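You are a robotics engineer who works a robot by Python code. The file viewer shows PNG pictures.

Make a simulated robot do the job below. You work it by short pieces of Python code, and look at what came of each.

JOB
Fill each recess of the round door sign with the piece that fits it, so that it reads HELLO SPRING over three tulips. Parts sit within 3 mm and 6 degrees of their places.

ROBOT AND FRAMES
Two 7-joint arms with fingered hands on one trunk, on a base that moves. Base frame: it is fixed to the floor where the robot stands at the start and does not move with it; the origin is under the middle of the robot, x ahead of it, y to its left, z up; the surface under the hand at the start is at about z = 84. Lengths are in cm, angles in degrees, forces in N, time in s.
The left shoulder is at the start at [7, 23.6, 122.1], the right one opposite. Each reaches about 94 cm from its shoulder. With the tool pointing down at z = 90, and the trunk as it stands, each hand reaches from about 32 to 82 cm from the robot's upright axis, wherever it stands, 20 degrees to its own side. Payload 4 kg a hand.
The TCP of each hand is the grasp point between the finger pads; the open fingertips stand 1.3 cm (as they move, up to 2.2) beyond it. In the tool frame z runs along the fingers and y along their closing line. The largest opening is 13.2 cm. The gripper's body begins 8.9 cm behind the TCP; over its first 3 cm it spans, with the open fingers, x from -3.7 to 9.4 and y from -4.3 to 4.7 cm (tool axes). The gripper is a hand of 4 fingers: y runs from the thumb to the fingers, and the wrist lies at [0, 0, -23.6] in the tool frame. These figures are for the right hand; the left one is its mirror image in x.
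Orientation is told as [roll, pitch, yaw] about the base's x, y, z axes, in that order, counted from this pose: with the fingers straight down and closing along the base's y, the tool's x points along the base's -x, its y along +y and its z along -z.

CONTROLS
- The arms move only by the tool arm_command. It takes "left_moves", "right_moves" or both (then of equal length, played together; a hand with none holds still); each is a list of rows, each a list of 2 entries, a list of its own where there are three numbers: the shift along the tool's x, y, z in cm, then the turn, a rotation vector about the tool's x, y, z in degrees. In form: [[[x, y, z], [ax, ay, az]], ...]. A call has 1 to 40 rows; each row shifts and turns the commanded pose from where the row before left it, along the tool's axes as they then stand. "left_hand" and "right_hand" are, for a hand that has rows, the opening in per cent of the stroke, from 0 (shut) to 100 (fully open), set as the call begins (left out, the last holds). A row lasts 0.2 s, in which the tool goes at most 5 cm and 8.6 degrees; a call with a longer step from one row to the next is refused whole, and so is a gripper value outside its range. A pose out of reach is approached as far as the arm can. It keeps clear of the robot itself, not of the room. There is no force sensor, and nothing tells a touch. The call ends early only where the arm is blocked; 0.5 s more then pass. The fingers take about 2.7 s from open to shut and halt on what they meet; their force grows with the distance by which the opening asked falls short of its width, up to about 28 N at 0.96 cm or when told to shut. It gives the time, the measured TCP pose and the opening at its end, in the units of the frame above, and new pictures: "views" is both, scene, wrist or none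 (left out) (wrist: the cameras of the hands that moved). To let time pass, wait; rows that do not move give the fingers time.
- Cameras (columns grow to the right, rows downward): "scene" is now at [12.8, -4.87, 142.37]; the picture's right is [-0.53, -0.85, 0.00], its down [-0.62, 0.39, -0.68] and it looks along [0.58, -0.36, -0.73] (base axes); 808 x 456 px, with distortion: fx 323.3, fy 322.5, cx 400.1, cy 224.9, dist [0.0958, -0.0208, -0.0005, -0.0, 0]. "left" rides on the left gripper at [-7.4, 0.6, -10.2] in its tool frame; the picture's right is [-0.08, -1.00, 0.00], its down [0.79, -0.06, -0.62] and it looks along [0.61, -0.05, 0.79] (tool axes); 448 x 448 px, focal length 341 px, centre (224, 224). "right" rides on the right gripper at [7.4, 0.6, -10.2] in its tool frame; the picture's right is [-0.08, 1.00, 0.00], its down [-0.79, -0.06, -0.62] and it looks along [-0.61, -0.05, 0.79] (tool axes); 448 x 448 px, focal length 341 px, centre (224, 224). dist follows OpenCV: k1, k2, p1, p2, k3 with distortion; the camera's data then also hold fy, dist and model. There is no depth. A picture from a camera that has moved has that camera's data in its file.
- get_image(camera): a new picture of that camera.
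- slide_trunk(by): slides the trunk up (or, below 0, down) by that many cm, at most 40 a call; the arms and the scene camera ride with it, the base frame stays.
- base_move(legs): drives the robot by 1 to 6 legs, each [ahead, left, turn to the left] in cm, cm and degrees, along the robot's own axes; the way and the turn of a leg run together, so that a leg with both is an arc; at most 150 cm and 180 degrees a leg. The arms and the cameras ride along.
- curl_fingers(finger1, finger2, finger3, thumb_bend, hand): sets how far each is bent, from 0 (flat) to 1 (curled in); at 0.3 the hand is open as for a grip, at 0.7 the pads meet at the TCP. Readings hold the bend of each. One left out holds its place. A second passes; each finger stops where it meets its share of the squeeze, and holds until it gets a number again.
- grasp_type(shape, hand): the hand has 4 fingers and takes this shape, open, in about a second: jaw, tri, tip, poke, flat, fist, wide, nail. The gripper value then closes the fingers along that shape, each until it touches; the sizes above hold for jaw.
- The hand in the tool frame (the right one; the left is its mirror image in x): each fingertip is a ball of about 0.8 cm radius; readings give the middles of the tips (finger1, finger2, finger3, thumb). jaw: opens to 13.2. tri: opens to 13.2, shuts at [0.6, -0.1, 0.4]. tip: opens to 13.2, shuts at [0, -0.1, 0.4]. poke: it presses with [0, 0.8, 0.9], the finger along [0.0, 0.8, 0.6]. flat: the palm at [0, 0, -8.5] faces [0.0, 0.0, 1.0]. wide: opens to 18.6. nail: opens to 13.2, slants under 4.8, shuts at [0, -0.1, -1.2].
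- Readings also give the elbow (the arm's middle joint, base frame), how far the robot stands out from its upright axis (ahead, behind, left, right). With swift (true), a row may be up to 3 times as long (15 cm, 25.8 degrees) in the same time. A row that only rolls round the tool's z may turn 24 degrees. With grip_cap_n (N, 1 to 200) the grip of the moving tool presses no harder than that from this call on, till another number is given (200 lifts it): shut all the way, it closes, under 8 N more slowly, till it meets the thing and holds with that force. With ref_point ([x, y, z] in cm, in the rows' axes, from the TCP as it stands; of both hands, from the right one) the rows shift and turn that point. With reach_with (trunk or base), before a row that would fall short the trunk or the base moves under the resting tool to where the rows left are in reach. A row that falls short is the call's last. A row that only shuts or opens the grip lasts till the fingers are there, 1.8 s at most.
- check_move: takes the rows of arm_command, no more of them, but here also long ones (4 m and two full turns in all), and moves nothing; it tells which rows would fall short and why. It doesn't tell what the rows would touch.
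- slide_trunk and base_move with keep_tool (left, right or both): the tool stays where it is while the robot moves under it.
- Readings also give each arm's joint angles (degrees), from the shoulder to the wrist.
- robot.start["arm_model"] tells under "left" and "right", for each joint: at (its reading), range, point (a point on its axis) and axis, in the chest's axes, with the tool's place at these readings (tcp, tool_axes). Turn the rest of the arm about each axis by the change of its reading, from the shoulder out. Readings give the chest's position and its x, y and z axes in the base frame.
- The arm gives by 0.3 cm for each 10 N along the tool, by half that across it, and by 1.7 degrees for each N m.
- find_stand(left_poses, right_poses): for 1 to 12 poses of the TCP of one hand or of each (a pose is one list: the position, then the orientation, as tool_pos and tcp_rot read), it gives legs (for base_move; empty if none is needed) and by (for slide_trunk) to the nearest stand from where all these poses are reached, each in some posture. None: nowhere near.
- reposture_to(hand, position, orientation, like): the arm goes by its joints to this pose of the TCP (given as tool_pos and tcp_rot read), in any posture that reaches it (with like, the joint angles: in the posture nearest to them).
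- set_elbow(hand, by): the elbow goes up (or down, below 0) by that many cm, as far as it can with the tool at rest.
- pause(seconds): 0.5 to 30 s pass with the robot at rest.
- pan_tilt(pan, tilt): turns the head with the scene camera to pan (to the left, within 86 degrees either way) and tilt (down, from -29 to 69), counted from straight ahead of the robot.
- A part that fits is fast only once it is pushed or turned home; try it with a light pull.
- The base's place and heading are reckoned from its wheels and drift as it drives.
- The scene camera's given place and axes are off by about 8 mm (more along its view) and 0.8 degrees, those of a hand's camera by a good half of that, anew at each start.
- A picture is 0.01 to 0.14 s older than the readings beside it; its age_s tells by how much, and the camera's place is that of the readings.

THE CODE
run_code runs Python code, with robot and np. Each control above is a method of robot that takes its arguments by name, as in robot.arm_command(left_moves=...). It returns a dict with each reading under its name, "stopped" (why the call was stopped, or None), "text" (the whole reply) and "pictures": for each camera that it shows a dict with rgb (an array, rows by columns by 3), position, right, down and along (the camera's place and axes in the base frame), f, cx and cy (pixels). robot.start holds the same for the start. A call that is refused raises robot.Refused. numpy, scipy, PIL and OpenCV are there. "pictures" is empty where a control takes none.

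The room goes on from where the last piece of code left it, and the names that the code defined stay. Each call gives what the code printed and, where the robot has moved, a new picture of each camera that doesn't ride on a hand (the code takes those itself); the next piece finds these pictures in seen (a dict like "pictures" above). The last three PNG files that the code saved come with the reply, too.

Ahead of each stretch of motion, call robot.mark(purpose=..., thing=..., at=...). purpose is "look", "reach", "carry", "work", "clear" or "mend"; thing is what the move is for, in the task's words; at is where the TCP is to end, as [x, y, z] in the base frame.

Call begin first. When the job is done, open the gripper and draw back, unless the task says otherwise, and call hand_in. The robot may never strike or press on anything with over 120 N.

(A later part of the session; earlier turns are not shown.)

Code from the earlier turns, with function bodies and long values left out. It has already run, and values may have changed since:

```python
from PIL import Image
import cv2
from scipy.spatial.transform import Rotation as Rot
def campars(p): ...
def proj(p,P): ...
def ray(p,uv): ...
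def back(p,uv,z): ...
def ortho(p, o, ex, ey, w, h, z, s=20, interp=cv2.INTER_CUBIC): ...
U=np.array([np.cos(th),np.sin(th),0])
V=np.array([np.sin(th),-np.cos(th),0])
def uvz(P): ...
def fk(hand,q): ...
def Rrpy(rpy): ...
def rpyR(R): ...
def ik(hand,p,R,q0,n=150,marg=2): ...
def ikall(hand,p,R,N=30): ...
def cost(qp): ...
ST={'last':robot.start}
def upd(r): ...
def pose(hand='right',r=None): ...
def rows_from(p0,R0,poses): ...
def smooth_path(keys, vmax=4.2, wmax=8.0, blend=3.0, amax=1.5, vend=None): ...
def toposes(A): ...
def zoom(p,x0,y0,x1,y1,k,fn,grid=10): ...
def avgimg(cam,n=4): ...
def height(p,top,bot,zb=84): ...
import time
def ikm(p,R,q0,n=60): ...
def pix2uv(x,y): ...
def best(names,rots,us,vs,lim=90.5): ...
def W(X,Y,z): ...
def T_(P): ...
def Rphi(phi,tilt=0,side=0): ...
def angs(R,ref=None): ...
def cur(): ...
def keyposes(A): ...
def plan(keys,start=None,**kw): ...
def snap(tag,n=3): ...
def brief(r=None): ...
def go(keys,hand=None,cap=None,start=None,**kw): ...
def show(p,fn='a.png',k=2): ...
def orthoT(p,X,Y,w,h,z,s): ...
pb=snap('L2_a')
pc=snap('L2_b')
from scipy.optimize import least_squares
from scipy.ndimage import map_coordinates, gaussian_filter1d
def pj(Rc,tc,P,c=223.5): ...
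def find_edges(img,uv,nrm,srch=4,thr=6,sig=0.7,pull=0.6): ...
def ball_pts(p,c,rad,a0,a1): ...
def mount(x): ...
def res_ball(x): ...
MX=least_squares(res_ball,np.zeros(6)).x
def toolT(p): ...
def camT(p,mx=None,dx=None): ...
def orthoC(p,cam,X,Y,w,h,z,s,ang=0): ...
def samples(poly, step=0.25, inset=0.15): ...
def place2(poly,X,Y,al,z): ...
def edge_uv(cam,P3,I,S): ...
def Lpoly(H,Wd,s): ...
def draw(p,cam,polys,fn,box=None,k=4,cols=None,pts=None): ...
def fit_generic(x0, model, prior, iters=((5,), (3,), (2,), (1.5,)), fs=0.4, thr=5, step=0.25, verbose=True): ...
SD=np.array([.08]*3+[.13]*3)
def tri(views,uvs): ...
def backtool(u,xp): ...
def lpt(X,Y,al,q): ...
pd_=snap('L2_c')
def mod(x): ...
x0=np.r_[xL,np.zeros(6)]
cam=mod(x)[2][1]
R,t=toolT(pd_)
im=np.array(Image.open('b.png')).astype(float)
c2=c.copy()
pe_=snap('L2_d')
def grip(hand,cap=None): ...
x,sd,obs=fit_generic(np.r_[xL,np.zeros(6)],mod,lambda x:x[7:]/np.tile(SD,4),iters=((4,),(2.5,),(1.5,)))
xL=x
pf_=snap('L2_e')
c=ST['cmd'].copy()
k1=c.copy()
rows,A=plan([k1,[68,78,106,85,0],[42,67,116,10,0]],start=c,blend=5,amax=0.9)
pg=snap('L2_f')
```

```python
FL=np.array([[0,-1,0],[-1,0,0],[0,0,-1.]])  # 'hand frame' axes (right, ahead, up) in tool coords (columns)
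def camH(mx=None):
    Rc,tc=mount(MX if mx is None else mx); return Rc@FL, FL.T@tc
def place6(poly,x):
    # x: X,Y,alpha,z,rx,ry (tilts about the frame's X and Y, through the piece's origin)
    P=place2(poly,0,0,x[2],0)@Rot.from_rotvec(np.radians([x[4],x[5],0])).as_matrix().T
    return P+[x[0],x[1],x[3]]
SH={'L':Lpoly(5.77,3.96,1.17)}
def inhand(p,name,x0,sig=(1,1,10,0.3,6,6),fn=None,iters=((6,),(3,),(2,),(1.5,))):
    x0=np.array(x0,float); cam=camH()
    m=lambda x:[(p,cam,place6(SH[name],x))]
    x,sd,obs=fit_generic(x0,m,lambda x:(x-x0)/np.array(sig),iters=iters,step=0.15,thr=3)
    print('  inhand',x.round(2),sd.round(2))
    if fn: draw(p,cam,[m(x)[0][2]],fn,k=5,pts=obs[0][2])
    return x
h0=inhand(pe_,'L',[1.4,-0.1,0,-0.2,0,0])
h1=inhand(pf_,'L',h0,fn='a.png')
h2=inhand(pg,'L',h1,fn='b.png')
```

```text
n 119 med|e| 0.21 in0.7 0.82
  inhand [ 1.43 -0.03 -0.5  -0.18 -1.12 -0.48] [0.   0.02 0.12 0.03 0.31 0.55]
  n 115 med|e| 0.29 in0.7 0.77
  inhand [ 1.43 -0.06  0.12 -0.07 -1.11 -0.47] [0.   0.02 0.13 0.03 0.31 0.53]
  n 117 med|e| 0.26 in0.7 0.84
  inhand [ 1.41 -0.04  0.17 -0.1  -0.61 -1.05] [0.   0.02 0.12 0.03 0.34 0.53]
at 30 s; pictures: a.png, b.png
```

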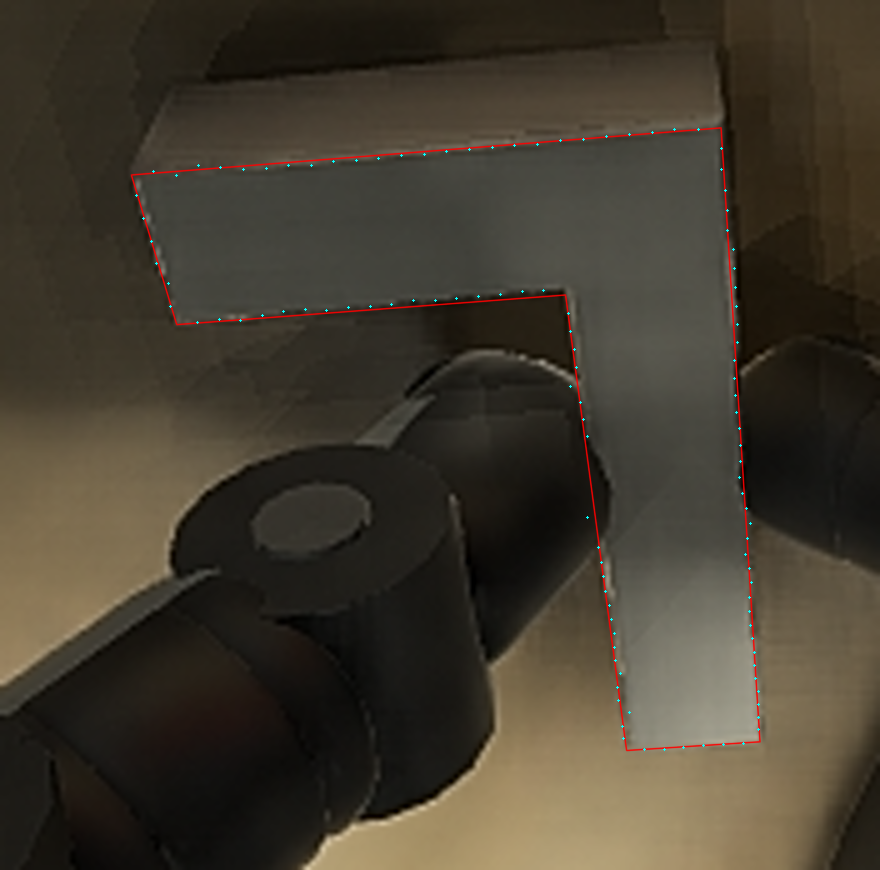

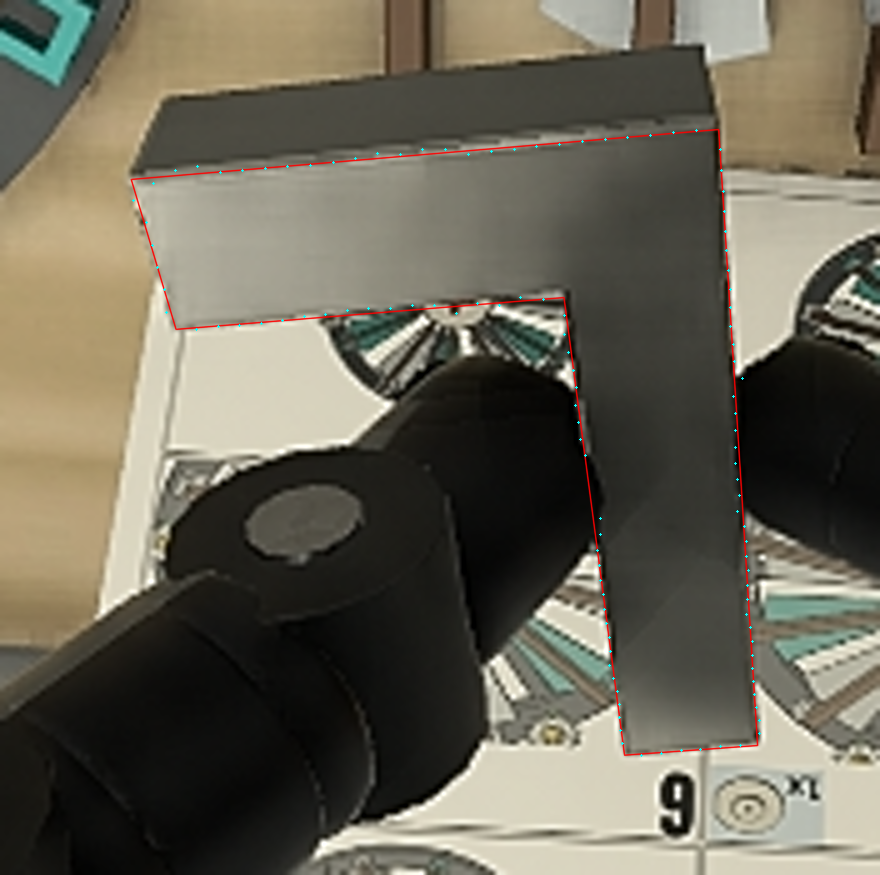

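```python
b=np.array(ST['last']['robot x, y, heading']); tg=U*54+V*9; print(b,tg)
robot.mark(purpose='carry',thing='second letter L',at=W(-54,75.5,86.5).tolist())
r=upd(robot.base_move(legs=[[float(tg[0]-b[0]),float(tg[1]-b[1]),0]]))
brief(r); print(r['robot x, y, heading'],r['stands out'],r['chest position'])
r=upd(robot.pan_tilt(pan=-36,tilt=52))
S4=avgimg('scene'); ph=snap('sign0'); show(ph)
Image.fromarray(ortho(S4,U*62+V*68,-U,V,70,56,85,s=18)).save('o.png')
```

```text
[-27.02 -37.8   -0.  ] [49.0620653  24.28814008  0.        ]
t 35.2 stop None T [-57.24, 61.7, 116.17, 10.8, 0.1, 0.0] w 0.72 q [12.7, 126.7, -6.9, 136.2, -67.2, 29.6, 90.0] elbowT [-30.0, 55.0, 154.0] tips [0.0, 1.25, 0.64] [0.03, -1.37, 0.46]
[49.88, 24.97, 0.9] [41.2, 28.8, 55.4, 60.2] [49.82, 24.35, 133.58]
at 37 s; pictures: scene, a.png, o.png
```

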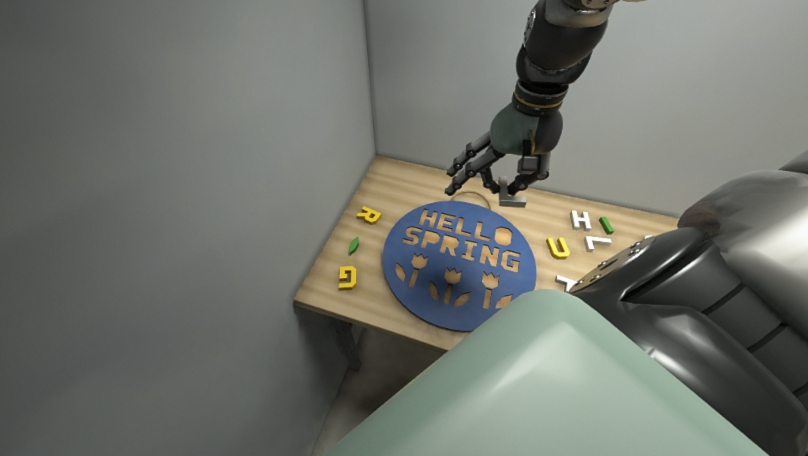

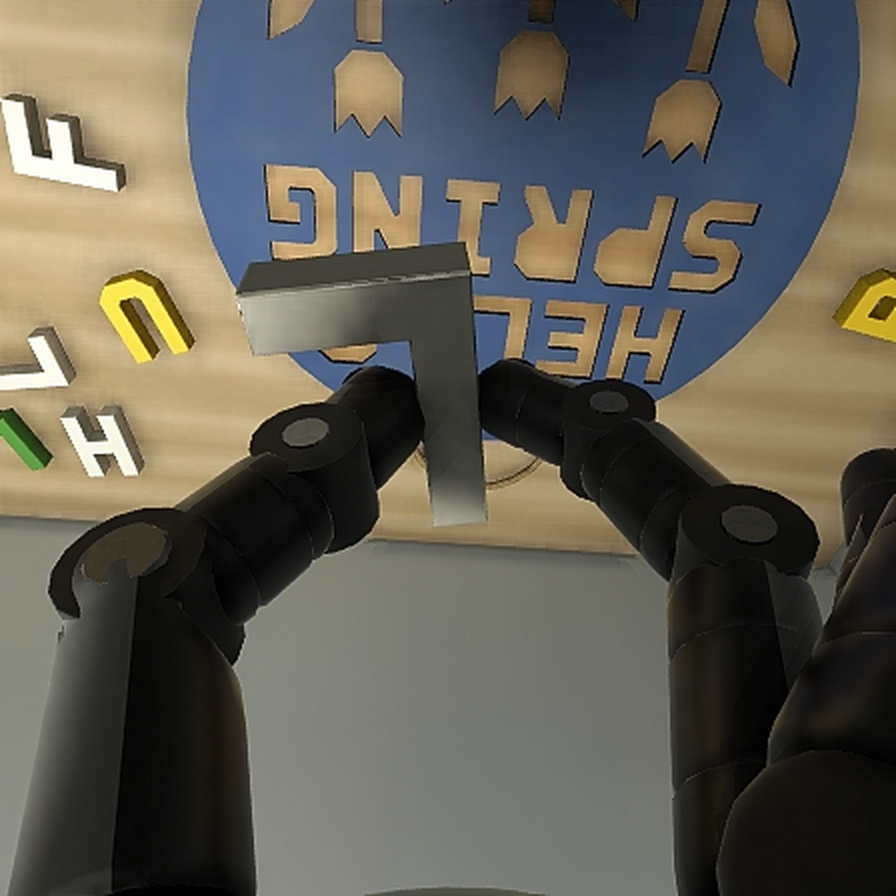

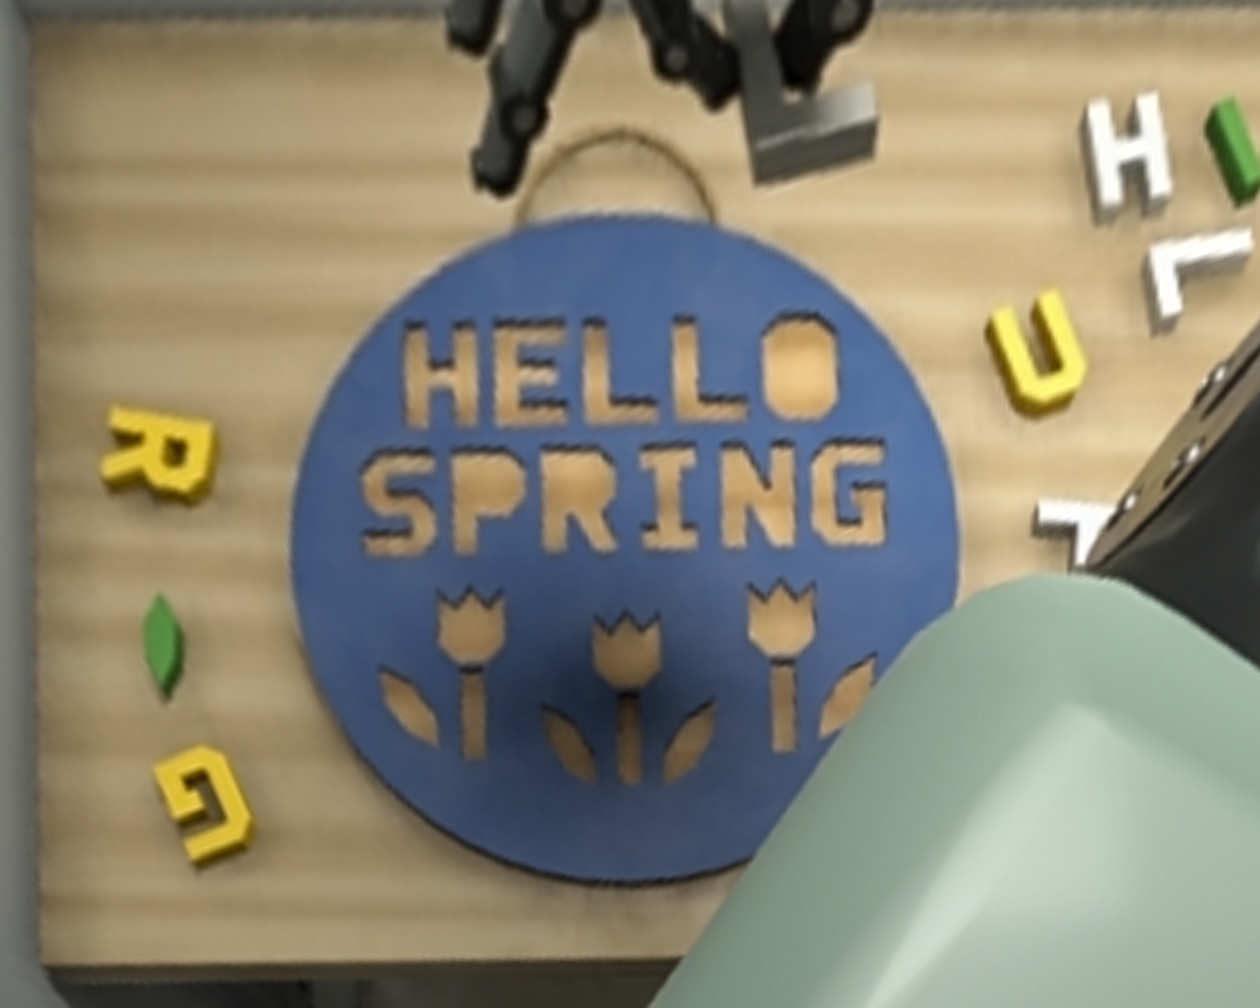

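```python
Image.fromarray(orthoC(ph,camT(ph),-61.5,68,40,30,85,32)).save('b.png')
rows,A=plan([[-57,74.5,104,2,0],[-57,76,88,1.3,0]])
print(robot.check_move(right_moves=rows)['text'])
r=go([[-57.3,75,103,2,0]])
pi_=snap('sign1'); show(pi_)
Image.fromarray(orthoC(pi_,camT(pi_),-61.5,74,34,18,85,40)).save('o.png')
```

```text
every row is in reach
right fingertips at the last pose, as now bent (base frame): [[96.3, -21.2, 88.1], [91.7, -27.5, 87.4], [99.1, -24.8, 88.1], [89.7, -29.1, 87.6]]
t 39.0 stop None T [-57.41, 75.08, 102.92, 2.1, -0.2, -0.1] w 0.79 q [-16.3, 116.1, -6.1, 109.9, -59.0, 15.5, 79.5] elbowT [-35.0, 63.0, 147.0] tips [-0.03, 1.14, 0.52] [-0.03, -1.44, 0.33]
  err [-0.11, 0.08, -0.08, 0.1, -0.2, -0.1] 8 rows
at 39 s; pictures: scene, b.png, a.png, o.png
```

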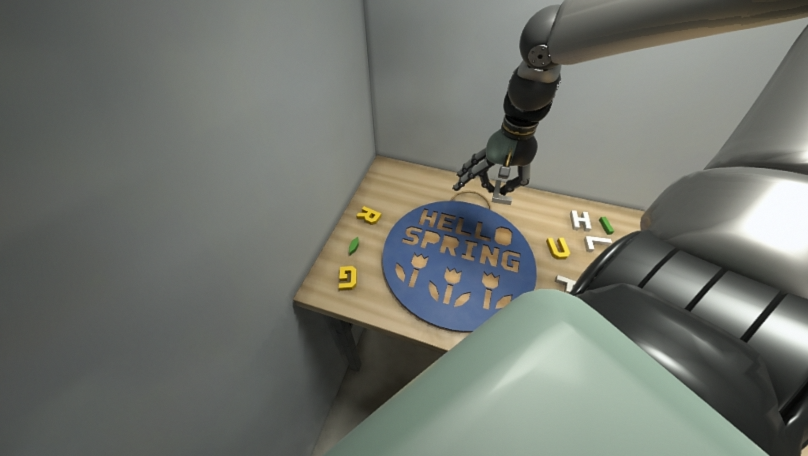

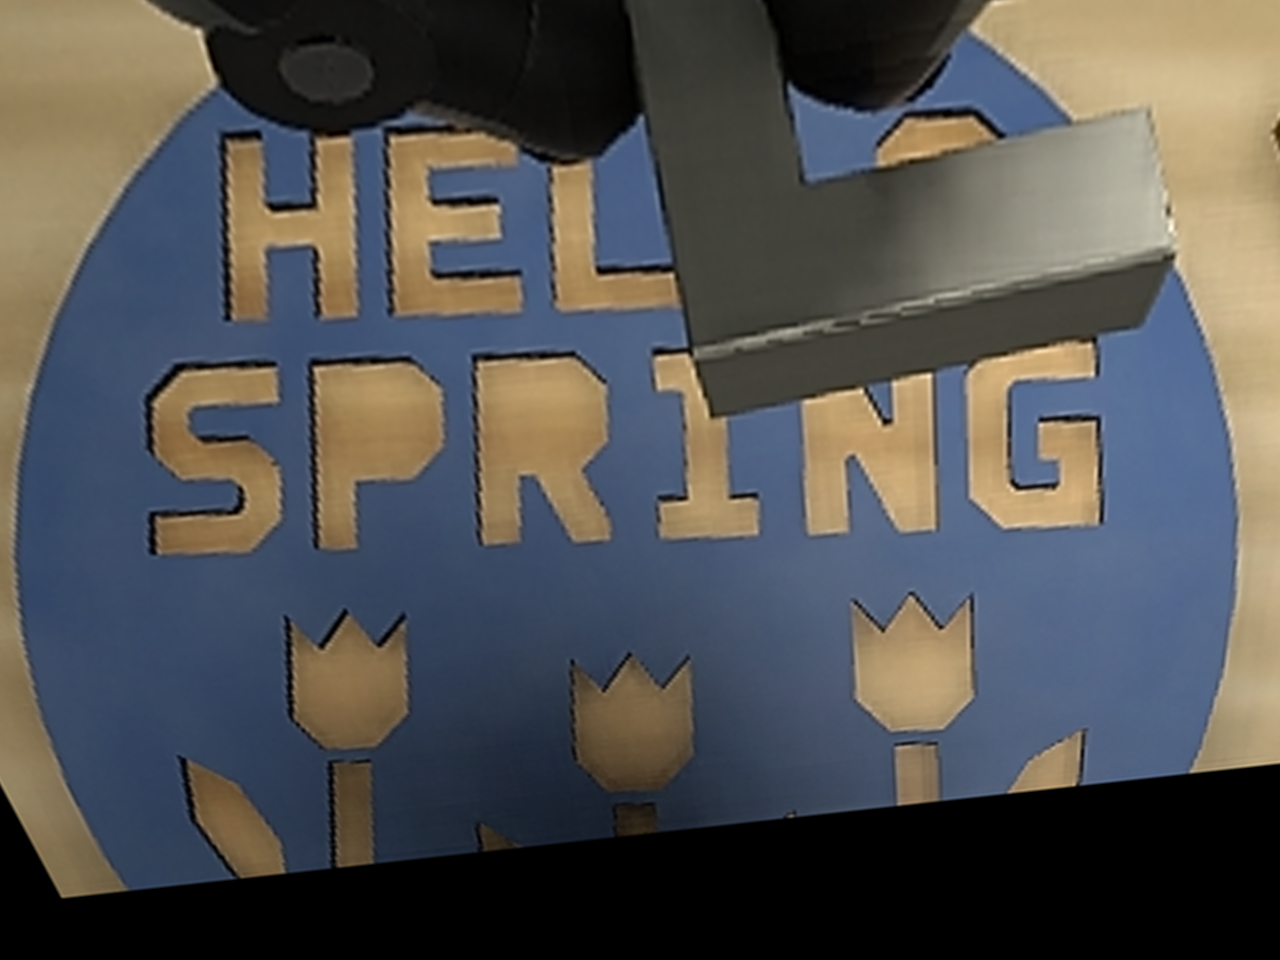

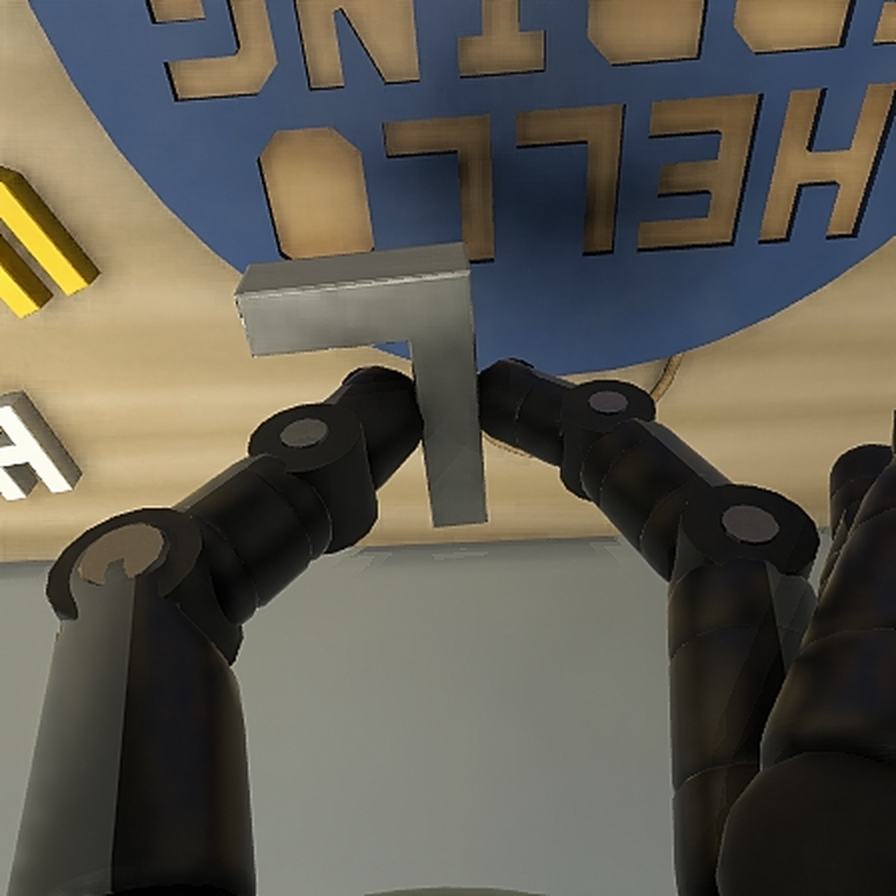

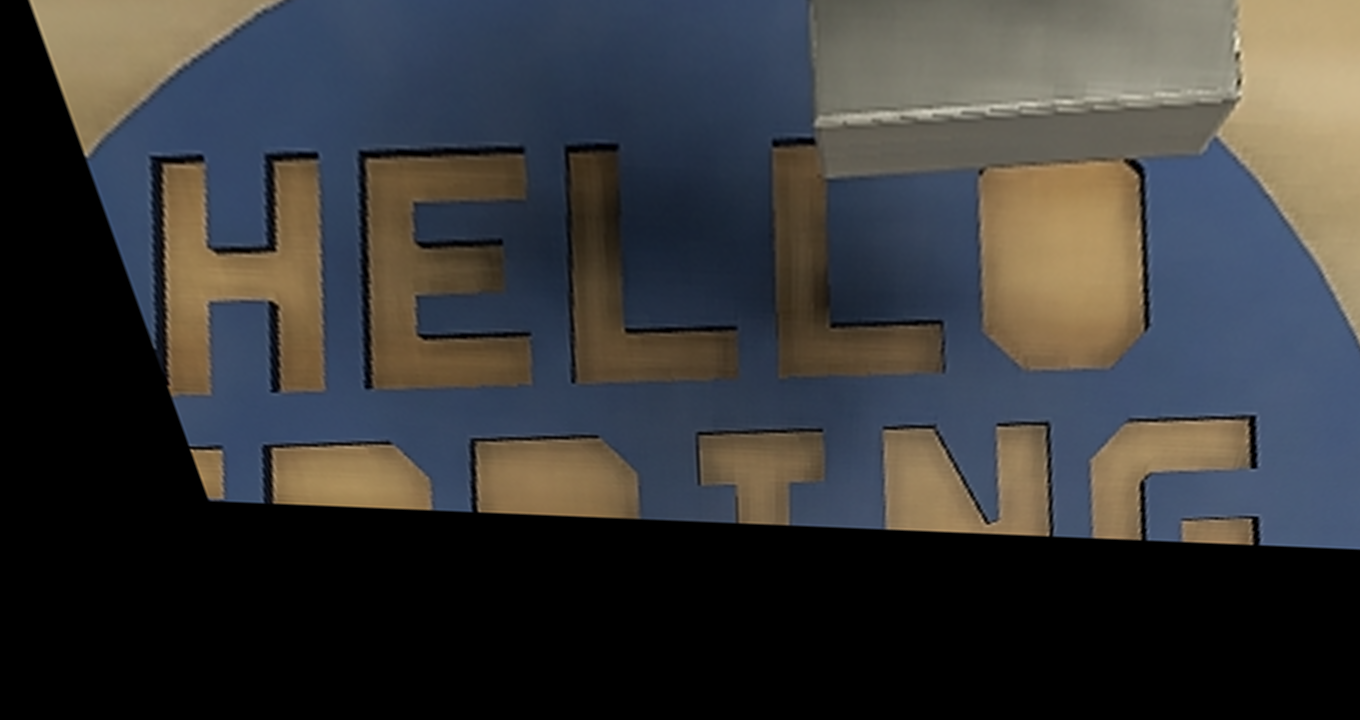

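```python
from matplotlib.path import Path as MPath
```

```text
Traceback (most recent call last):
  File "code34", line 2, in <module>
    from matplotlib.path import Path as MPath
ModuleNotFoundError: No module named 'matplotlib'
at 39 s; pictures: none, as the robot has not moved
```

```python
Wd,H,s,ch,ci=3.96,5.77,1.17,0.95,0.26; m=(H-s)/2
G0={
'L':[(0,0),(Wd,0),(Wd,s),(s,s),(s,H),(0,H)],
'H':[(0,0),(s,0),(s,m),(Wd-s,m),(Wd-s,0),(Wd,0),(Wd,H),(Wd-s,H),(Wd-s,m+s),(s,m+s),(s,H),(0,H)],
'E':[(0,0),(Wd,0),(Wd,s),(s,s),(s,m),(3.3,m),(3.3,m+s),(s,m+s),(s,H-s),(Wd,H-s),(Wd,H),(0,H)],
'O':[(ch,0),(Wd-ch,0),(Wd,ch),(Wd,H-ch),(Wd-ch,H),(ch,H),(0,H-ch),(0,ch)],
'S':[(0,0),(Wd-ch,0),(Wd,ch),(Wd,m+s-ch),(Wd-ch,m+s),(s+ci,m+s),(s,m+s+ci),(s,H-s-ci),(s+ci,H-s),(Wd,H-s),(Wd,H),(ch,H),(0,H-ch),(0,m+ch),(ch,m),(Wd-s-ci,m),(Wd-s,m-ci),(Wd-s,s+ci),(Wd-s-ci,s),(0,s)],
'P':[(0,0),(s,0),(s,2.07),(Wd-ch,2.07),(Wd,2.07+ch),(Wd,H-ch),(Wd-ch,H),(0,H)],
'R':[(0,0),(s,0),(s,2.1),(1.75,2.1),(2.8,0),(Wd,0),(Wd,0.45),(3.1,2.2),(Wd,3.06),(Wd,H-ch),(Wd-ch,H),(0,H)],
'I':[(0,0),(3,0),(3,s),(2.085,s),(2.085,H-s),(3,H-s),(3,H),(0,H),(0,H-s),(0.915,H-s),(0.915,s),(0,s)],
'N':[(0,0),(s,0),(s,2.8),(2.65,0),(Wd,0),(Wd,H),(Wd-s,H),(Wd-s,2.97),(1.31,H),(0,H)],
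'G':[(ch,0),(Wd,0),(Wd,3.26),(2.15,3.26),(2.15,2.1),(Wd-s,2.1),(Wd-s,s),(s+ci,s),(s,s+ci),(s,H-s-ci),(s+ci,H-s),(Wd,H-s),(Wd,H),(ch,H),(0,H-ch),(0,ch)],
'tulip':[(-0.68,0),(0.68,0),(1.78,1.0),(1.78,4.0),(0.92,3.05),(0,4.1),(-0.92,3.05),(-1.78,4.0),(-1.78,1.0)],
'stem':[(0,0),(1.17,0),(1.17,4.85),(0,4.85)],
'leaf':[(0,-2.7),(0.92,-0.9),(0.92,0.9),(0,2.7),(-0.92,0.9),(-0.92,-0.9)]}
PAR={};PRI={}
def setp(n,v,sig):
    PAR[n]=np.array(v,float); PRI[n]=(np.array(v,float),np.broadcast_to(np.array(sig,float),np.shape(v)).copy())
def tolines(P):
    P=np.array(P,float); P=P-(P.min(0)+P.max(0))/2
    E=np.roll(P,-1,0)-P; th=np.degrees(np.arctan2(-E[:,0],E[:,1])); n=np.c_[np.cos(np.radians(th)),np.sin(np.radians(th))]
    mid=P+E/2
    return th,mid
MID={};FREEA={}
def defshape(n,P):
    th,mid=tolines(P); MID[n]=mid
    fa=(np.abs((th+22.5)%45-22.5)>0.5)|(n in('leaf',))
    if n=='tulip': fa[:]=True; fa[0]=False
    FREEA[n]=fa
    setp('d_'+n,np.zeros(len(th)),0.12 if n not in('leaf','tulip','stem','R') else 0.25); setp('a_'+n,th,np.where(fa,5,0))
for n,P in G0.items(): defshape(n,P)
def shape(n,c=0.0):
    th=np.radians(PAR['a_'+n]); N=np.c_[np.cos(th),np.sin(th)]; d=(N*MID[n]).sum(1)+PAR['d_'+n]+c
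    N0=np.roll(N,1,0); d0=np.roll(d,1); det=N0[:,0]*N[:,1]-N0[:,1]*N[:,0]
    return np.c_[(d0*N[:,1]-d*N0[:,1])/det,(N0[:,0]*d-N[:,0]*d0)/det]
setp('sign',[-61.9,65.9,1.6,85.0],[1,1,2,0.4]); setp('clr',[0.1],0.05); setp('dep',[0.45],0.1); setp('stilt',[0,0],0.2)
def fromb(px,py): 
    P=np.array([-61.5+(px-640)/32,68-(py-480)/32])-PAR['sign'][:2]; return place2(P[None],0,0,-1.6,0)[0,:2]
def froms(px,py):
    P=np.array([(px-625)/18,-(py-548)/18])*1.025; return place2(P[None],0,0,-1.5,0)[0,:2]
REC={}
def defrec(n,sh,xy,al=0): REC[n]=sh; setp('r_'+n,[xy[0],xy[1],al],[.3,.3,0 if sh not in('leaf',) else 6])
for i,n in enumerate(['H','E','L1','L2','O']): defrec(n,n[0],fromb(290,224)+[5.12*i,0])
for i,n in enumerate('SPRING'): defrec(n,n,fromb(213,458)+[5.13*i,0])
defrec('T1','tulip',fromb(348,682));defrec('T2','tulip',fromb(632,725));defrec('T3','tulip',fromb(913,665))
for i in (1,2,3): defrec('M%d'%i,'stem',PAR['r_T%d'%i][:2]+[0,-5.05])
for n,px,al in (('F1',(409,707),35),('F2',(570,745),35),('F3',(690,742),-35),('F4',(849,697),-35)): defrec(n,'leaf',froms(*px),al)
for n in REC: print(n,PAR['r_'+n].round(2))
def sign2T(P):
    X,Y,al,z=PAR['sign']; Q=place2(P[:,:2],0,0,al,0); 
    Q[:,2]=z+P[:,2]+np.radians(PAR['stilt'][0])*Q[:,1]-np.radians(PAR['stilt'][1])*Q[:,0]; Q[:,0]+=X;Q[:,1]+=Y; return Q
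def recpoly(n,dz=0,c=None): return sign2T(place2(shape(REC[n],PAR['clr'][0] if c is None else c),*PAR['r_'+n],dz))
draw(ph,camT(ph),[recpoly(n) for n in REC],'a.png',box=[100,0,448,210],k=4)
draw(pi_,camT(pi_),[recpoly(n) for n in REC if len(n)==1 or n[0]=='L'],'b.png',box=[50,0,448,150],k=4)
```

```text
H [-10.25  10.39   0.  ]
E [-5.13 10.39  0.  ]
L1 [-0.01 10.39  0.  ]
L2 [ 5.11 10.39  0.  ]
O [10.23 10.39  0.  ]
S [-12.86   3.15   0.  ]
P [-7.73  3.15  0.  ]
R [-2.6   3.15  0.  ]
I [2.53 3.15 0.  ]
N [7.66 3.15 0.  ]
G [12.79  3.15  0.  ]
T1 [-8.84 -3.97  0.  ]
T2 [-0.01 -5.56  0.  ]
T3 [ 8.82 -3.93  0.  ]
M1 [-8.84 -9.02  0.  ]
M2 [ -0.01 -10.61   0.  ]
M3 [ 8.82 -8.98  0.  ]
F1 [-12.53  -8.73  35.  ]
F2 [ -3.42 -11.13  35.  ]
F3 [  3.41 -11.14 -35.  ]
F4 [ 12.53  -8.82 -35.  ]
at 39 s; pictures: a.png, b.png
```

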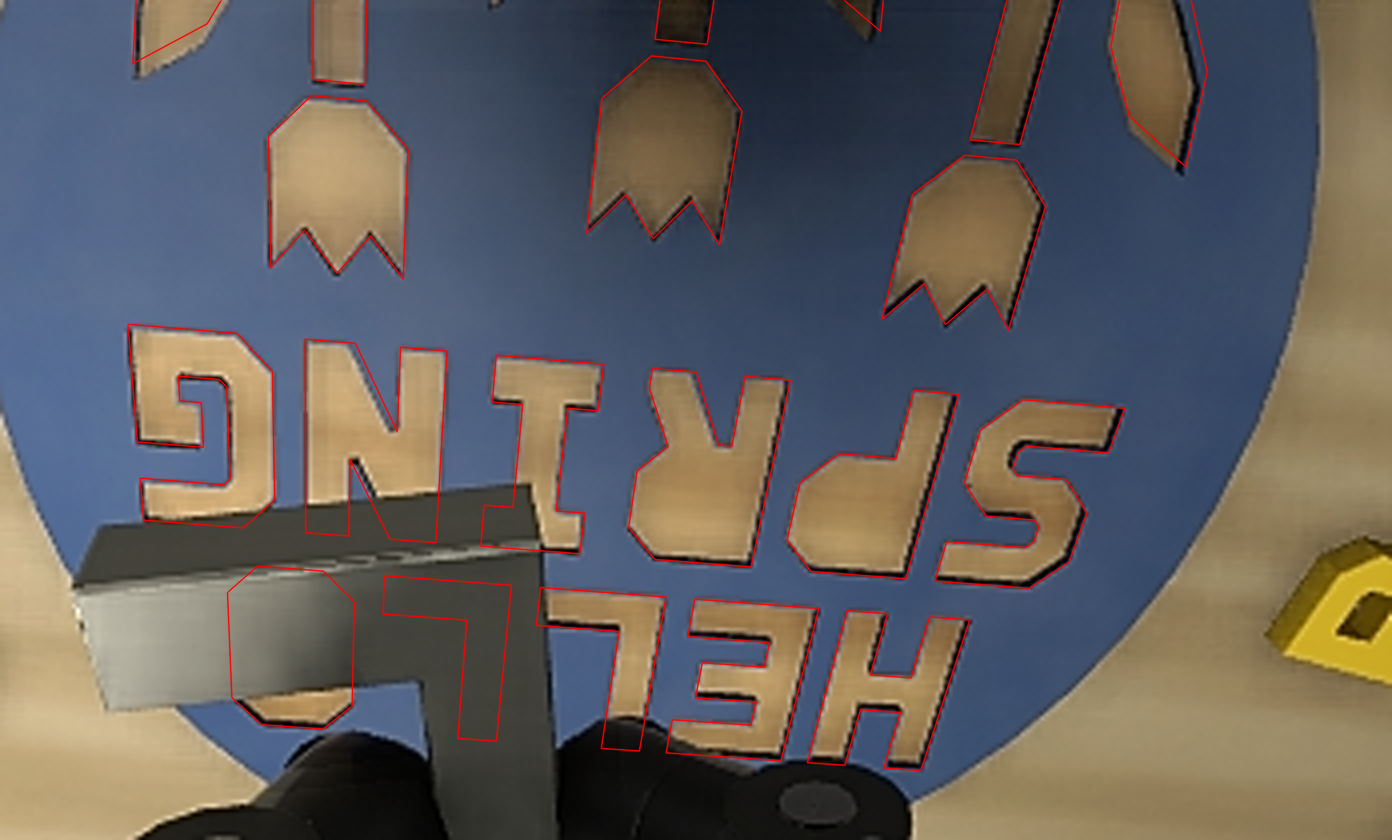

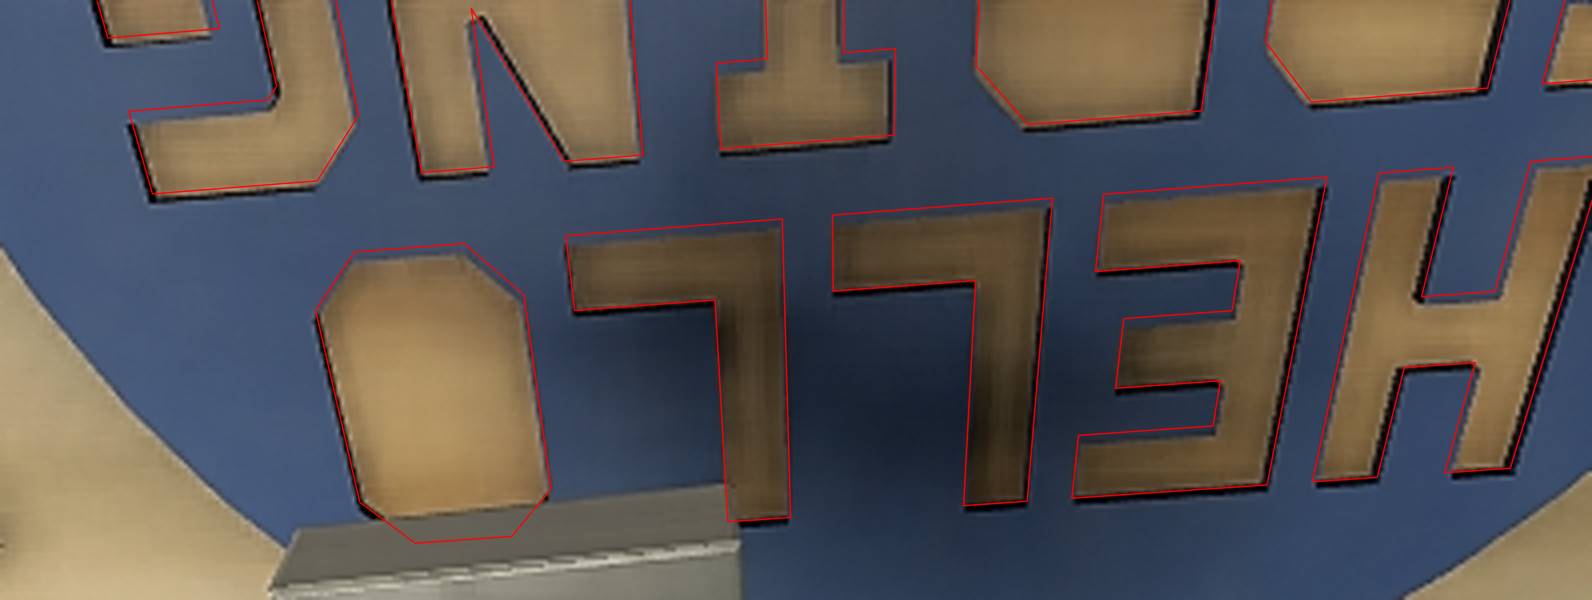

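```python
setp('mx',MX,0.35); PRI['mx']=(np.zeros(6),np.full(6,0.35)); setp('thick',[1.3],0.08)
def vkey(p):
    if 'key' not in p:
        p['key']='v_'+p['tag']; setp(p['key'],np.zeros(6),SD); p['T']=toolT(p); p['f32']=p['rgb'].astype(np.float32)
    return p['key']
def toolV(p):
    dx=PAR[vkey(p)]; R,t=p['T']; return Rot.from_rotvec(np.radians(dx[3:])).as_matrix()@R, t+dx[:3]
def camV(p):
    Rc,tc=mount(PAR['mx']); R,t=toolV(p); return Rc@R.T,t+R@tc
PCS={}
def defpc(n,sh,X,Y,al,zkey,sig=(1.5,1.5,10)): PCS[n]=(sh,zkey); setp('p_'+n,[X,Y,al],sig)
def pcpoly(n,low=False): sh,zk=PCS[n]; return place2(shape(sh),*PAR['p_'+n],PAR[zk][0]-(PAR['thick'][0] if low else 0))
def geom(k):
    if k[0]=='rim': return recpoly(k[1])
    if k[0]=='floor': return recpoly(k[1],-PAR['dep'][0])
    if k[0]=='pc': return pcpoly(k[1])
    if k[0]=='pclow': return pcpoly(k[1],True)
def deps(k):
    if k[0] in('rim','floor'): sh=REC[k[1]]; return {'sign','stilt','clr','dep','r_'+k[1],'d_'+sh,'a_'+sh}
    sh,zk=PCS[k[1]]; return {'p_'+k[1],zk,'thick','d_'+sh,'a_'+sh}
def samp(img,uv): return np.stack([map_coordinates(img[...,c],[uv[:,1],uv[:,0]],order=1,mode='nearest') for c in range(3)],-1)
def find_signed(img,w,uv,nrm,srch,thr,sig=0.6):
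    f=img@np.array(w,np.float32)
    s=np.arange(-srch-2,srch+2.01,0.25); tan=np.c_[-nrm[:,1],nrm[:,0]]; prof=0
    for o in (-1,0,1):
        X=uv[:,None,:]+s[None,:,None]*nrm[:,None,:]+o*tan[:,None,:]
        prof=prof+map_coordinates(f,[X[...,1],X[...,0]],order=1,mode='nearest')/3
    g=gaussian_filter1d(prof,sig*4,axis=1,order=1)*4
    loc=np.zeros_like(g,bool); loc[:,1:-1]=(g[:,1:-1]>=g[:,:-2])&(g[:,1:-1]>g[:,2:])
    sc=np.where(loc&(np.abs(s)<=srch),g*(1-0.4*np.abs(s)/srch),0)
    k=sc.argmax(1).clip(1,len(s)-2); i=np.arange(len(uv)); a,b,c=g[i,k-1],g[i,k],g[i,k+1]
    off=s[k]+np.clip(0.25*0.5*(a-c)/(a-2*b+c-1e-9),-.25,.25)
    return uv+off[:,None]*nrm,(sc.max(1)>0)&(b>thr)&(uv.min(1)>4)&(uv.max(1)<443)
def inpoly(P,pts):
    c=P[:,:2].astype(np.float32); o=c.mean(0); c=(c-o)*100
    return np.array([cv2.pointPolygonTest(c,(float((q[0]-o[0])*100),float((q[1]-o[1])*100)),True)/100 for q in pts])
def isblue(c): return (c[:,2]>1.3*c[:,0]+4)&(c[:,2]>18)
def iswood(c): return (c[:,0]>1.25*c[:,2]+3)&(c[:,0]>22)&(c[:,0]>1.04*c[:,1])&(c[:,2]>0.33*c[:,0])
def facing(P,I,S,cam):
    A=P[I];B=P[(I+1)%len(P)]; X=A+(B-A)*S[:,None]; E=B-A; no=np.c_[E[:,1],-E[:,0]]; no/=np.linalg.norm(no,axis=1)[:,None]
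    return X,((cam[1]-X)[:,:2]*no).sum(1)/(cam[1][2]-X[:,2])
def meas_rec(p,n,sr,step=0.3):
    cam=camV(p); img=p['f32']; P=recpoly(n); Pf=recpoly(n,-PAR['dep'][0]); out=[]
    if ((P-cam[1])@cam[0][2]).min()<2: return out
    u=pj(*cam,P)
    if u[:,0].max()<0 or u[:,0].min()>448 or u[:,1].max()<0 or u[:,1].min()>448: return out
    I,S=samples(P,step,0.2); uv,nr=edge_uv(cam,P,I,S); uf,nf=edge_uv(cam,Pf,I,S)
    X,fc=facing(P,I,S,cam); ww=((uf-uv)*nr).sum(1)
    hid=fc>0.03
    m,ok=find_signed(img,(1,0,-1),uv,nr,sr,5)
    ok&=hid&isblue(samp(img,m-2*nr))&iswood(samp(img,m+2*nr))
    out.append(dict(p=p,k=('rim',n),I=I[ok],S=S[ok],m=m[ok],n=nr[ok],sd=0.35))
    Xf=X-[0,0,PAR['dep'][0]]; Xr=Xf+(cam[1]-Xf)*(PAR['dep'][0]/(cam[1][2]-Xf[:,2]))[:,None]
    vis=(ww>1.2)&(inpoly(P,Xr)>0.05)
    m,ok=find_signed(img,(1,0,0),uf,nf,sr,4)
    ok&=vis&iswood(samp(img,m+2*nf))&isblue(samp(img,m-(ww+2.2)[:,None]*nf))
    out.append(dict(p=p,k=('floor',n),I=I[ok],S=S[ok],m=m[ok],n=nf[ok],sd=0.45))
    m,ok=find_signed(img,(0,0,-1),uv,nr,sr,3)
    ok&=(ww>2.8)&isblue(samp(img,m-2*nr))&iswood(samp(img,m+(ww+2)[:,None]*nr))&vis
    out.append(dict(p=p,k=('rim',n),I=I[ok],S=S[ok],m=m[ok],n=nr[ok],sd=0.45))
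    return [o for o in out if len(o['I'])]
def colok(sh,c):
    R,G,B=c.T
    if sh in('L','H','E','O'): return (B>0.72*R)&(B<1.25*R)&(G>35)
    if sh=='tulip': return (R>1.25*G)&(B>0.8*G)&(R>40)
    if sh in('stem','leaf'): return (G>1.2*R)&(G>1.3*B)&(G>22)
    return (B<0.45*R)&(G>0.68*R)&(R>45)
def meas_poly(p,cam,P,sh,sr,step=0.25):
    img=p['f32']; I,S=samples(P,step,0.15); uv,nr=edge_uv(cam,P,I,S)
    m,ok,g=find_edges(img,uv,nr,sr,3.0)
    ci=samp(img,m+2*nr); co=samp(img,m-2*nr)
    ok&=colok(sh,ci)&~(colok(sh,co)&(co.sum(1)>0.85*ci.sum(1)))
    return I[ok],S[ok],m[ok],nr[ok]
def meas_pc(p,n,sr):
    cam=camV(p); P=pcpoly(n)
    if ((P-cam[1])@cam[0][2]).min()<2: return []
    I,S,m,nr=meas_poly(p,cam,P,PCS[n][0],sr)
    return [dict(p=p,k=('pc',n),I=I,S=S,m=m,n=nr,sd=0.45)] if len(I) else []
def rawres(o,cam,P):
    A=P[o['I']];B=P[(o['I']+1)%len(P)]
    return ((pj(*cam,A+(B-A)*o['S'][:,None])-o['m'])*o['n']).sum(1)
COV={}
def solve(OBS,free,nit=6,rob=1.5,verbose=False):
    idx=[(n,j) for n in free for j in range(len(PAR[n])) if PRI[n][1][j]>0]; N=len(idx)
    dp=[deps(o['k'])|{'mx',vkey(o['p'])} for o in OBS]
    sl=np.r_[0,np.cumsum([len(o['I']) for o in OBS])]
    touch={n:[i for i,d in enumerate(dp) if n in d] for n in free}
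    def ev(ii):
        cs={};gs={};out=[]
        for i in ii:
            o=OBS[i];vk=o['p']['key']
            if vk not in cs: cs[vk]=camV(o['p'])
            if o['k'] not in gs: gs[o['k']]=geom(o['k'])
            out.append(rawres(o,cs[vk],gs[o['k']]))
        return out
    sdv=np.concatenate([np.full(len(o['I']),o['sd']) for o in OBS])
    for it in range(nit):
        e=np.concatenate(ev(range(len(OBS))))
        if it in (0,2):
            J=np.zeros((len(e),N))
            for c,(n,j) in enumerate(idx):
                PAR[n][j]+=1e-4
                for i,v in zip(touch[n],ev(touch[n])): J[sl[i]:sl[i+1],c]=(v-e[sl[i]:sl[i+1]])/1e-4
                PAR[n][j]-=1e-4
        w=1/(1+(e/sdv/rob)**2)/sdv**2*0.3
        Hs=J.T@(J*w[:,None]); g=J.T@(w*e)
        for c,(n,j) in enumerate(idx):
            Hs[c,c]+=1/PRI[n][1][j]**2; g[c]+=(PAR[n][j]-PRI[n][0][j])/PRI[n][1][j]**2
        if 'mx' in free:
            c0=idx.index(('mx',0)); rb=res_ball(PAR['mx'])[:-6]; Jb=np.stack([(res_ball(PAR['mx']+1e-4*np.eye(6)[j])[:-6]-rb)/1e-4 for j in range(6)],1)
            Hs[c0:c0+6,c0:c0+6]+=Jb.T@Jb; g[c0:c0+6]+=Jb.T@rb
        C=np.linalg.inv(Hs); dx=-C@g
        for c,(n,j) in enumerate(idx): PAR[n][j]+=dx[c]
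    for n in free: COV[n]=np.array([np.sqrt(C[idx.index((n,j)),idx.index((n,j))]) if (n,j) in idx else 0 for j in range(len(PAR[n]))])
    e=np.concatenate(ev(range(len(OBS))))
    if verbose: print('  n',len(e),'med',np.median(np.abs(e)).round(2),'in.7',(np.abs(e)<.7).mean().round(2))
    return e
def pr(*ns):
    for n in ns: print('  ',n,PAR[n].round(3),'+-',COV.get(n,np.zeros(1)).round(3))
FILLED=set()
def measure(p,sr,recs=None,pcs=()):
    vkey(p); O=[]
    for n in (recs if recs is not None else [n for n in REC if n not in FILLED]): O+=meas_rec(p,n,sr)
    for n in pcs: O+=meas_pc(p,n,sr)
    return O
setp('zL',[85.28],0.5); defpc('Lfar','L',72.55,92.14,119,'zL')
SHP=['d_'+n for n in G0]+['a_'+n for n in G0]; RP=['r_'+n for n in REC]
JOBS=[(pb,[],['Lfar']),(pc,[],['Lfar']),(pd_,[],['Lfar']),(pe_,[],['Lfar']),(ph,list(REC),[]),(pi_,list(REC),[])]
def bundle(JOBS,free,srs=(3,2,1.5),**kw):
    for sr in srs:
        O=sum([measure(p,sr,rc,pcs) for p,rc,pcs in JOBS],[])
        solve(O,list(free)+[vkey(j[0]) for j in JOBS],verbose=(sr==srs[-1]),**kw)
    return O
t0=time.time()
O=bundle(JOBS,['sign','zL','p_Lfar'],srs=(4,3))
O=bundle(JOBS,['sign','stilt','zL','p_Lfar','mx','clr','dep']+SHP+RP,srs=(3,2,1.5))
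print(time.time()-t0); pr('sign','stilt','mx','clr','dep','zL','d_L','r_L2',ph['key'],pi_['key'])
draw(pi_,camV(pi_),[recpoly(n) for n in REC if len(n)==1 or n[0]=='L'],'b.png',box=[50,0,448,150],k=4,pts=np.concatenate([o['m'] for o in O if o['p'] is pi_]))
```

```text
n 1190 med 0.2 in.7 0.95
  n 1247 med 0.06 in.7 0.99
5.144462823867798
   sign [-61.835  66.089   1.664  85.252] +- [0.127 0.133 0.27  0.147]
   stilt [ 0.004 -0.019] +- [0.184 0.18 ]
   mx [ 0.355 -0.055 -0.352  0.253 -0.013 -0.131] +- [0.057 0.059 0.061 0.17  0.192 0.199]
   clr [0.07] +- [0.009]
   dep [0.458] +- [0.031]
   zL [85.322] +- [0.1]
   d_L [ 0.01   0.005  0.001 -0.004 -0.005  0.   ] +- [0.067 0.069 0.067 0.068 0.069 0.068]
   r_L2 [ 5.109 10.344  0.   ] +- [0.3   0.103 0.   ]
   v_sign0 [ 0.018  0.011  0.037  0.046  0.026 -0.039] +- [0.069 0.068 0.068 0.111 0.109 0.098]
   v_sign1 [-0.018 -0.012 -0.047 -0.013 -0.03   0.028] +- [0.069 0.068 0.066 0.119 0.115 0.101]
at 39 s; pictures: b.png
```

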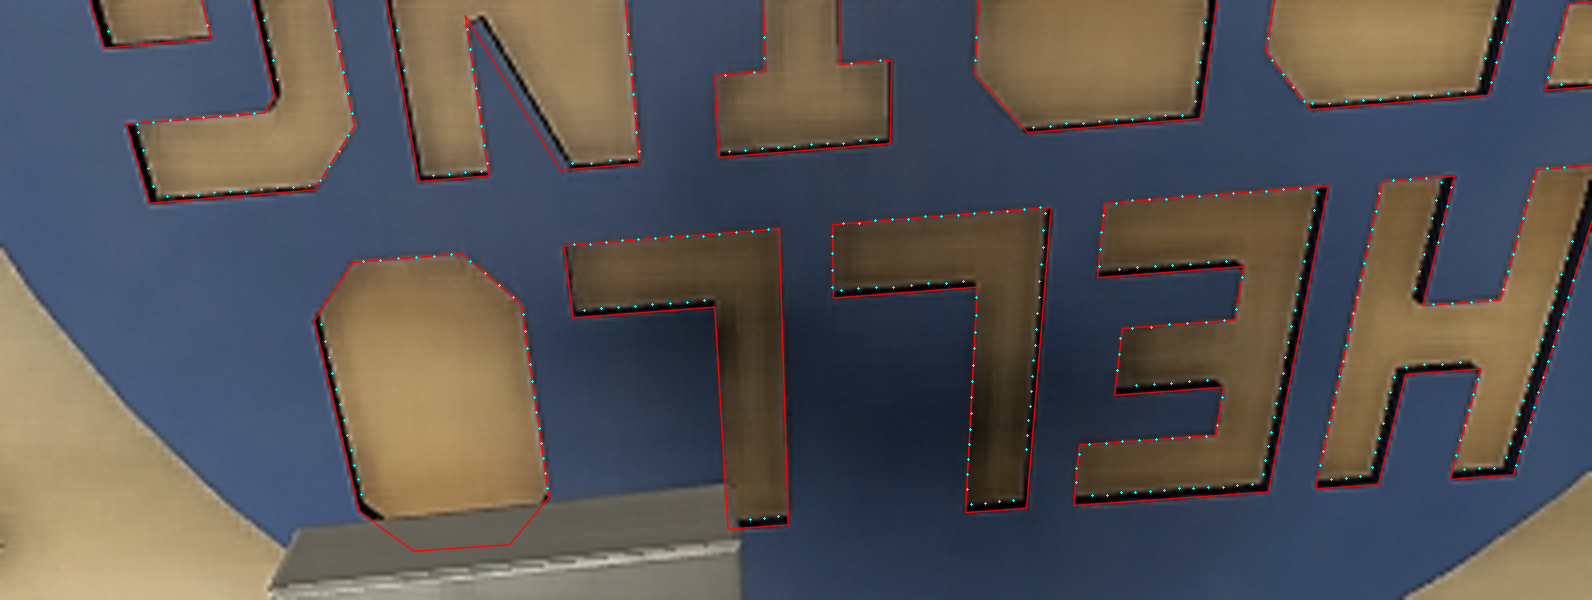

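```python
def isblue(c): return (c[:,2]>1.2*c[:,0]+3)&(c[:,2]>12)
def iswood(c): return (c[:,0]>1.2*c[:,2]+2)&(c[:,0]>14)&(c[:,0]>1.02*c[:,1])&(c[:,2]>0.25*c[:,0])
G0['N']=[(0,0),(s,0),(s,2.75),(2.62,0),(Wd,0),(Wd,H),(Wd-s,H),(Wd-s,3.02),(1.34,H),(0,H)]
def find_signed(img,w,uv,nrm,srch,thr,sig=0.6):
    f=img@np.array(w,np.float32); thr=thr*0.5
    s=np.arange(-srch-2,srch+2.01,0.25); tan=np.c_[-nrm[:,1],nrm[:,0]]; prof=0
    for o in (-1,0,1):
        X=uv[:,None,:]+s[None,:,None]*nrm[:,None,:]+o*tan[:,None,:]
        prof=prof+map_coordinates(f,[X[...,1],X[...,0]],order=1,mode='nearest')/3
    g=gaussian_filter1d(prof,sig*4,axis=1,order=1)*4
    loc=np.zeros_like(g,bool); loc[:,1:-1]=(g[:,1:-1]>=g[:,:-2])&(g[:,1:-1]>g[:,2:])
    sc=np.where(loc&(np.abs(s)<=srch),g*(1-0.4*np.abs(s)/srch),0)
    k=sc.argmax(1).clip(1,len(s)-2); i=np.arange(len(uv)); a,b,c=g[i,k-1],g[i,k],g[i,k+1]
    off=s[k]+np.clip(0.25*0.5*(a-c)/(a-2*b+c-1e-9),-.25,.25)
    return uv+off[:,None]*nrm,(sc.max(1)>0)&(b>thr)&(uv.min(1)>4)&(uv.max(1)<443)
defshape('N',G0['N']); PAR['d_N'][[2,7]]=-0.12
O=bundle(JOBS,['sign','stilt','zL','p_Lfar','mx','clr','dep']+SHP+RP,srs=(3,2,1.5))
pr('sign','mx','clr','dep','d_N','a_N','r_L1','r_L2','r_O')
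def inhand(p,sh,x0,sig=(1,1,10,0.3,5,5),fn=None,srs=(6,3,2,1.5),verbose=True):
    vkey(p); x0=np.array(x0,float); x=x0.copy(); cam=camH(PAR['mx']); poly=shape(sh)
    for sr in srs:
        I,S,m,nr=meas_poly(p,cam,place6(poly,x),sh,sr,0.15); o=dict(I=I,S=S,m=m,n=nr)
        def res(x):
            e=rawres(o,cam,place6(poly,x))/0.5
            return np.r_[np.sign(e)*np.sqrt(np.log1p(e*e))*0.6,(x-x0)/np.array(sig)]
        sol=least_squares(res,x,x_scale='jac'); x=sol.x
    e=rawres(o,cam,place6(poly,x)); sd=np.sqrt(np.diag(np.linalg.inv(sol.jac.T@sol.jac)))
    if verbose: print('  inhand',x.round(2),'+-',sd.round(2),'n',len(e),'med',np.median(np.abs(e)).round(2))
    if fn: draw(p,cam,[place6(poly,x),place6(poly,x)-Rot.from_rotvec(np.radians([x[4],x[5],0])).apply([0,0,PAR['thick'][0]])],fn,k=5,pts=m,cols=[(255,0,0),(255,0,255)])
    return x
hL=inhand(pi_,'L',h2,fn='b.png')
def recpose(n):
    P=sign2T(np.array([[*PAR['r_'+n][:2],0]]))[0]; return P,PAR['sign'][2]+PAR['r_'+n][2]
def rot2(a): a=np.radians(a); return np.array([[np.cos(a),-np.sin(a)],[np.sin(a),np.cos(a)]])
P,al=recpose('L2'); phi=al-hL[2]; xy=P[:2]-rot2(phi)@hL[:2]; z=P[2]+1.0+PAR['thick'][0]-hL[3]; print(xy,z,phi)
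r=go([[*xy,z+3,phi,0],[*xy,z,phi,0]],start=ST['cmd'])
pj_=snap('L2_h'); 
O=bundle([(pj_,list(REC),[])],[],srs=(6,4,2)); pr(pj_['key'])
draw(pj_,camV(pj_),[recpoly(n) for n in ['L1','L2','O','I','N','R','G','E']],'a.png',box=[0,0,448,330],k=3,pts=np.concatenate([o['m'] for o in O]))
```

```text
n 1257 med 0.06 in.7 0.99
   sign [-61.835  66.09    1.663  85.253] +- [0.127 0.133 0.27  0.147]
   mx [ 0.356 -0.055 -0.352  0.254 -0.015 -0.132] +- [0.057 0.059 0.061 0.17  0.192 0.199]
   clr [0.07] +- [0.008]
   dep [0.457] +- [0.031]
   d_N [ 0.018 -0.    -0.13   0.013 -0.03  -0.014  0.035 -0.    -0.015  0.047] +- [0.066 0.12  0.064 0.068 0.067 0.064 0.064 0.12  0.064 0.064]
   a_N [ -90.      -0.    -152.387  -90.      -0.      90.    -180.      27.801   90.    -180.   ] +- [0.    0.    2.024 0.    0.    0.    0.    5.    0.    0.   ]
   r_L1 [-0.012 10.344  0.   ] +- [0.103 0.102 0.   ]
   r_L2 [ 5.109 10.344  0.   ] +- [0.3   0.103 0.   ]
   r_O [10.195 10.343  0.   ] +- [0.112 0.113 0.   ]
  inhand [ 1.41 -0.1   0.33 -0.02  1.06 -3.12] +- [0.01 0.02 0.19 0.04 0.48 0.8 ] n 116 med 0.3
[-58.44020413  76.64377807] 87.57417620143211 1.3355079402963128
t 40.9 stop None T [-58.52, 76.68, 87.56, 1.1, -0.2, -0.4] w 0.72 q [-57.2, 116.8, 10.6, 96.7, -39.3, 8.8, 81.2] elbowT [-42.0, 67.0, 140.0] tips [-0.02, 1.13, 0.61] [-0.03, -1.44, 0.33]
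  err [-0.08, 0.04, -0.01, -0.24, -0.2, -0.4] 7 rows
  n 317 med 0.13 in.7 0.99
   v_L2_h [-0.042  0.019 -0.174  0.127 -0.154 -0.024] +- [0.005 0.004 0.006 0.076 0.052 0.03 ]
at 41 s; pictures: scene, b.png, a.png
```

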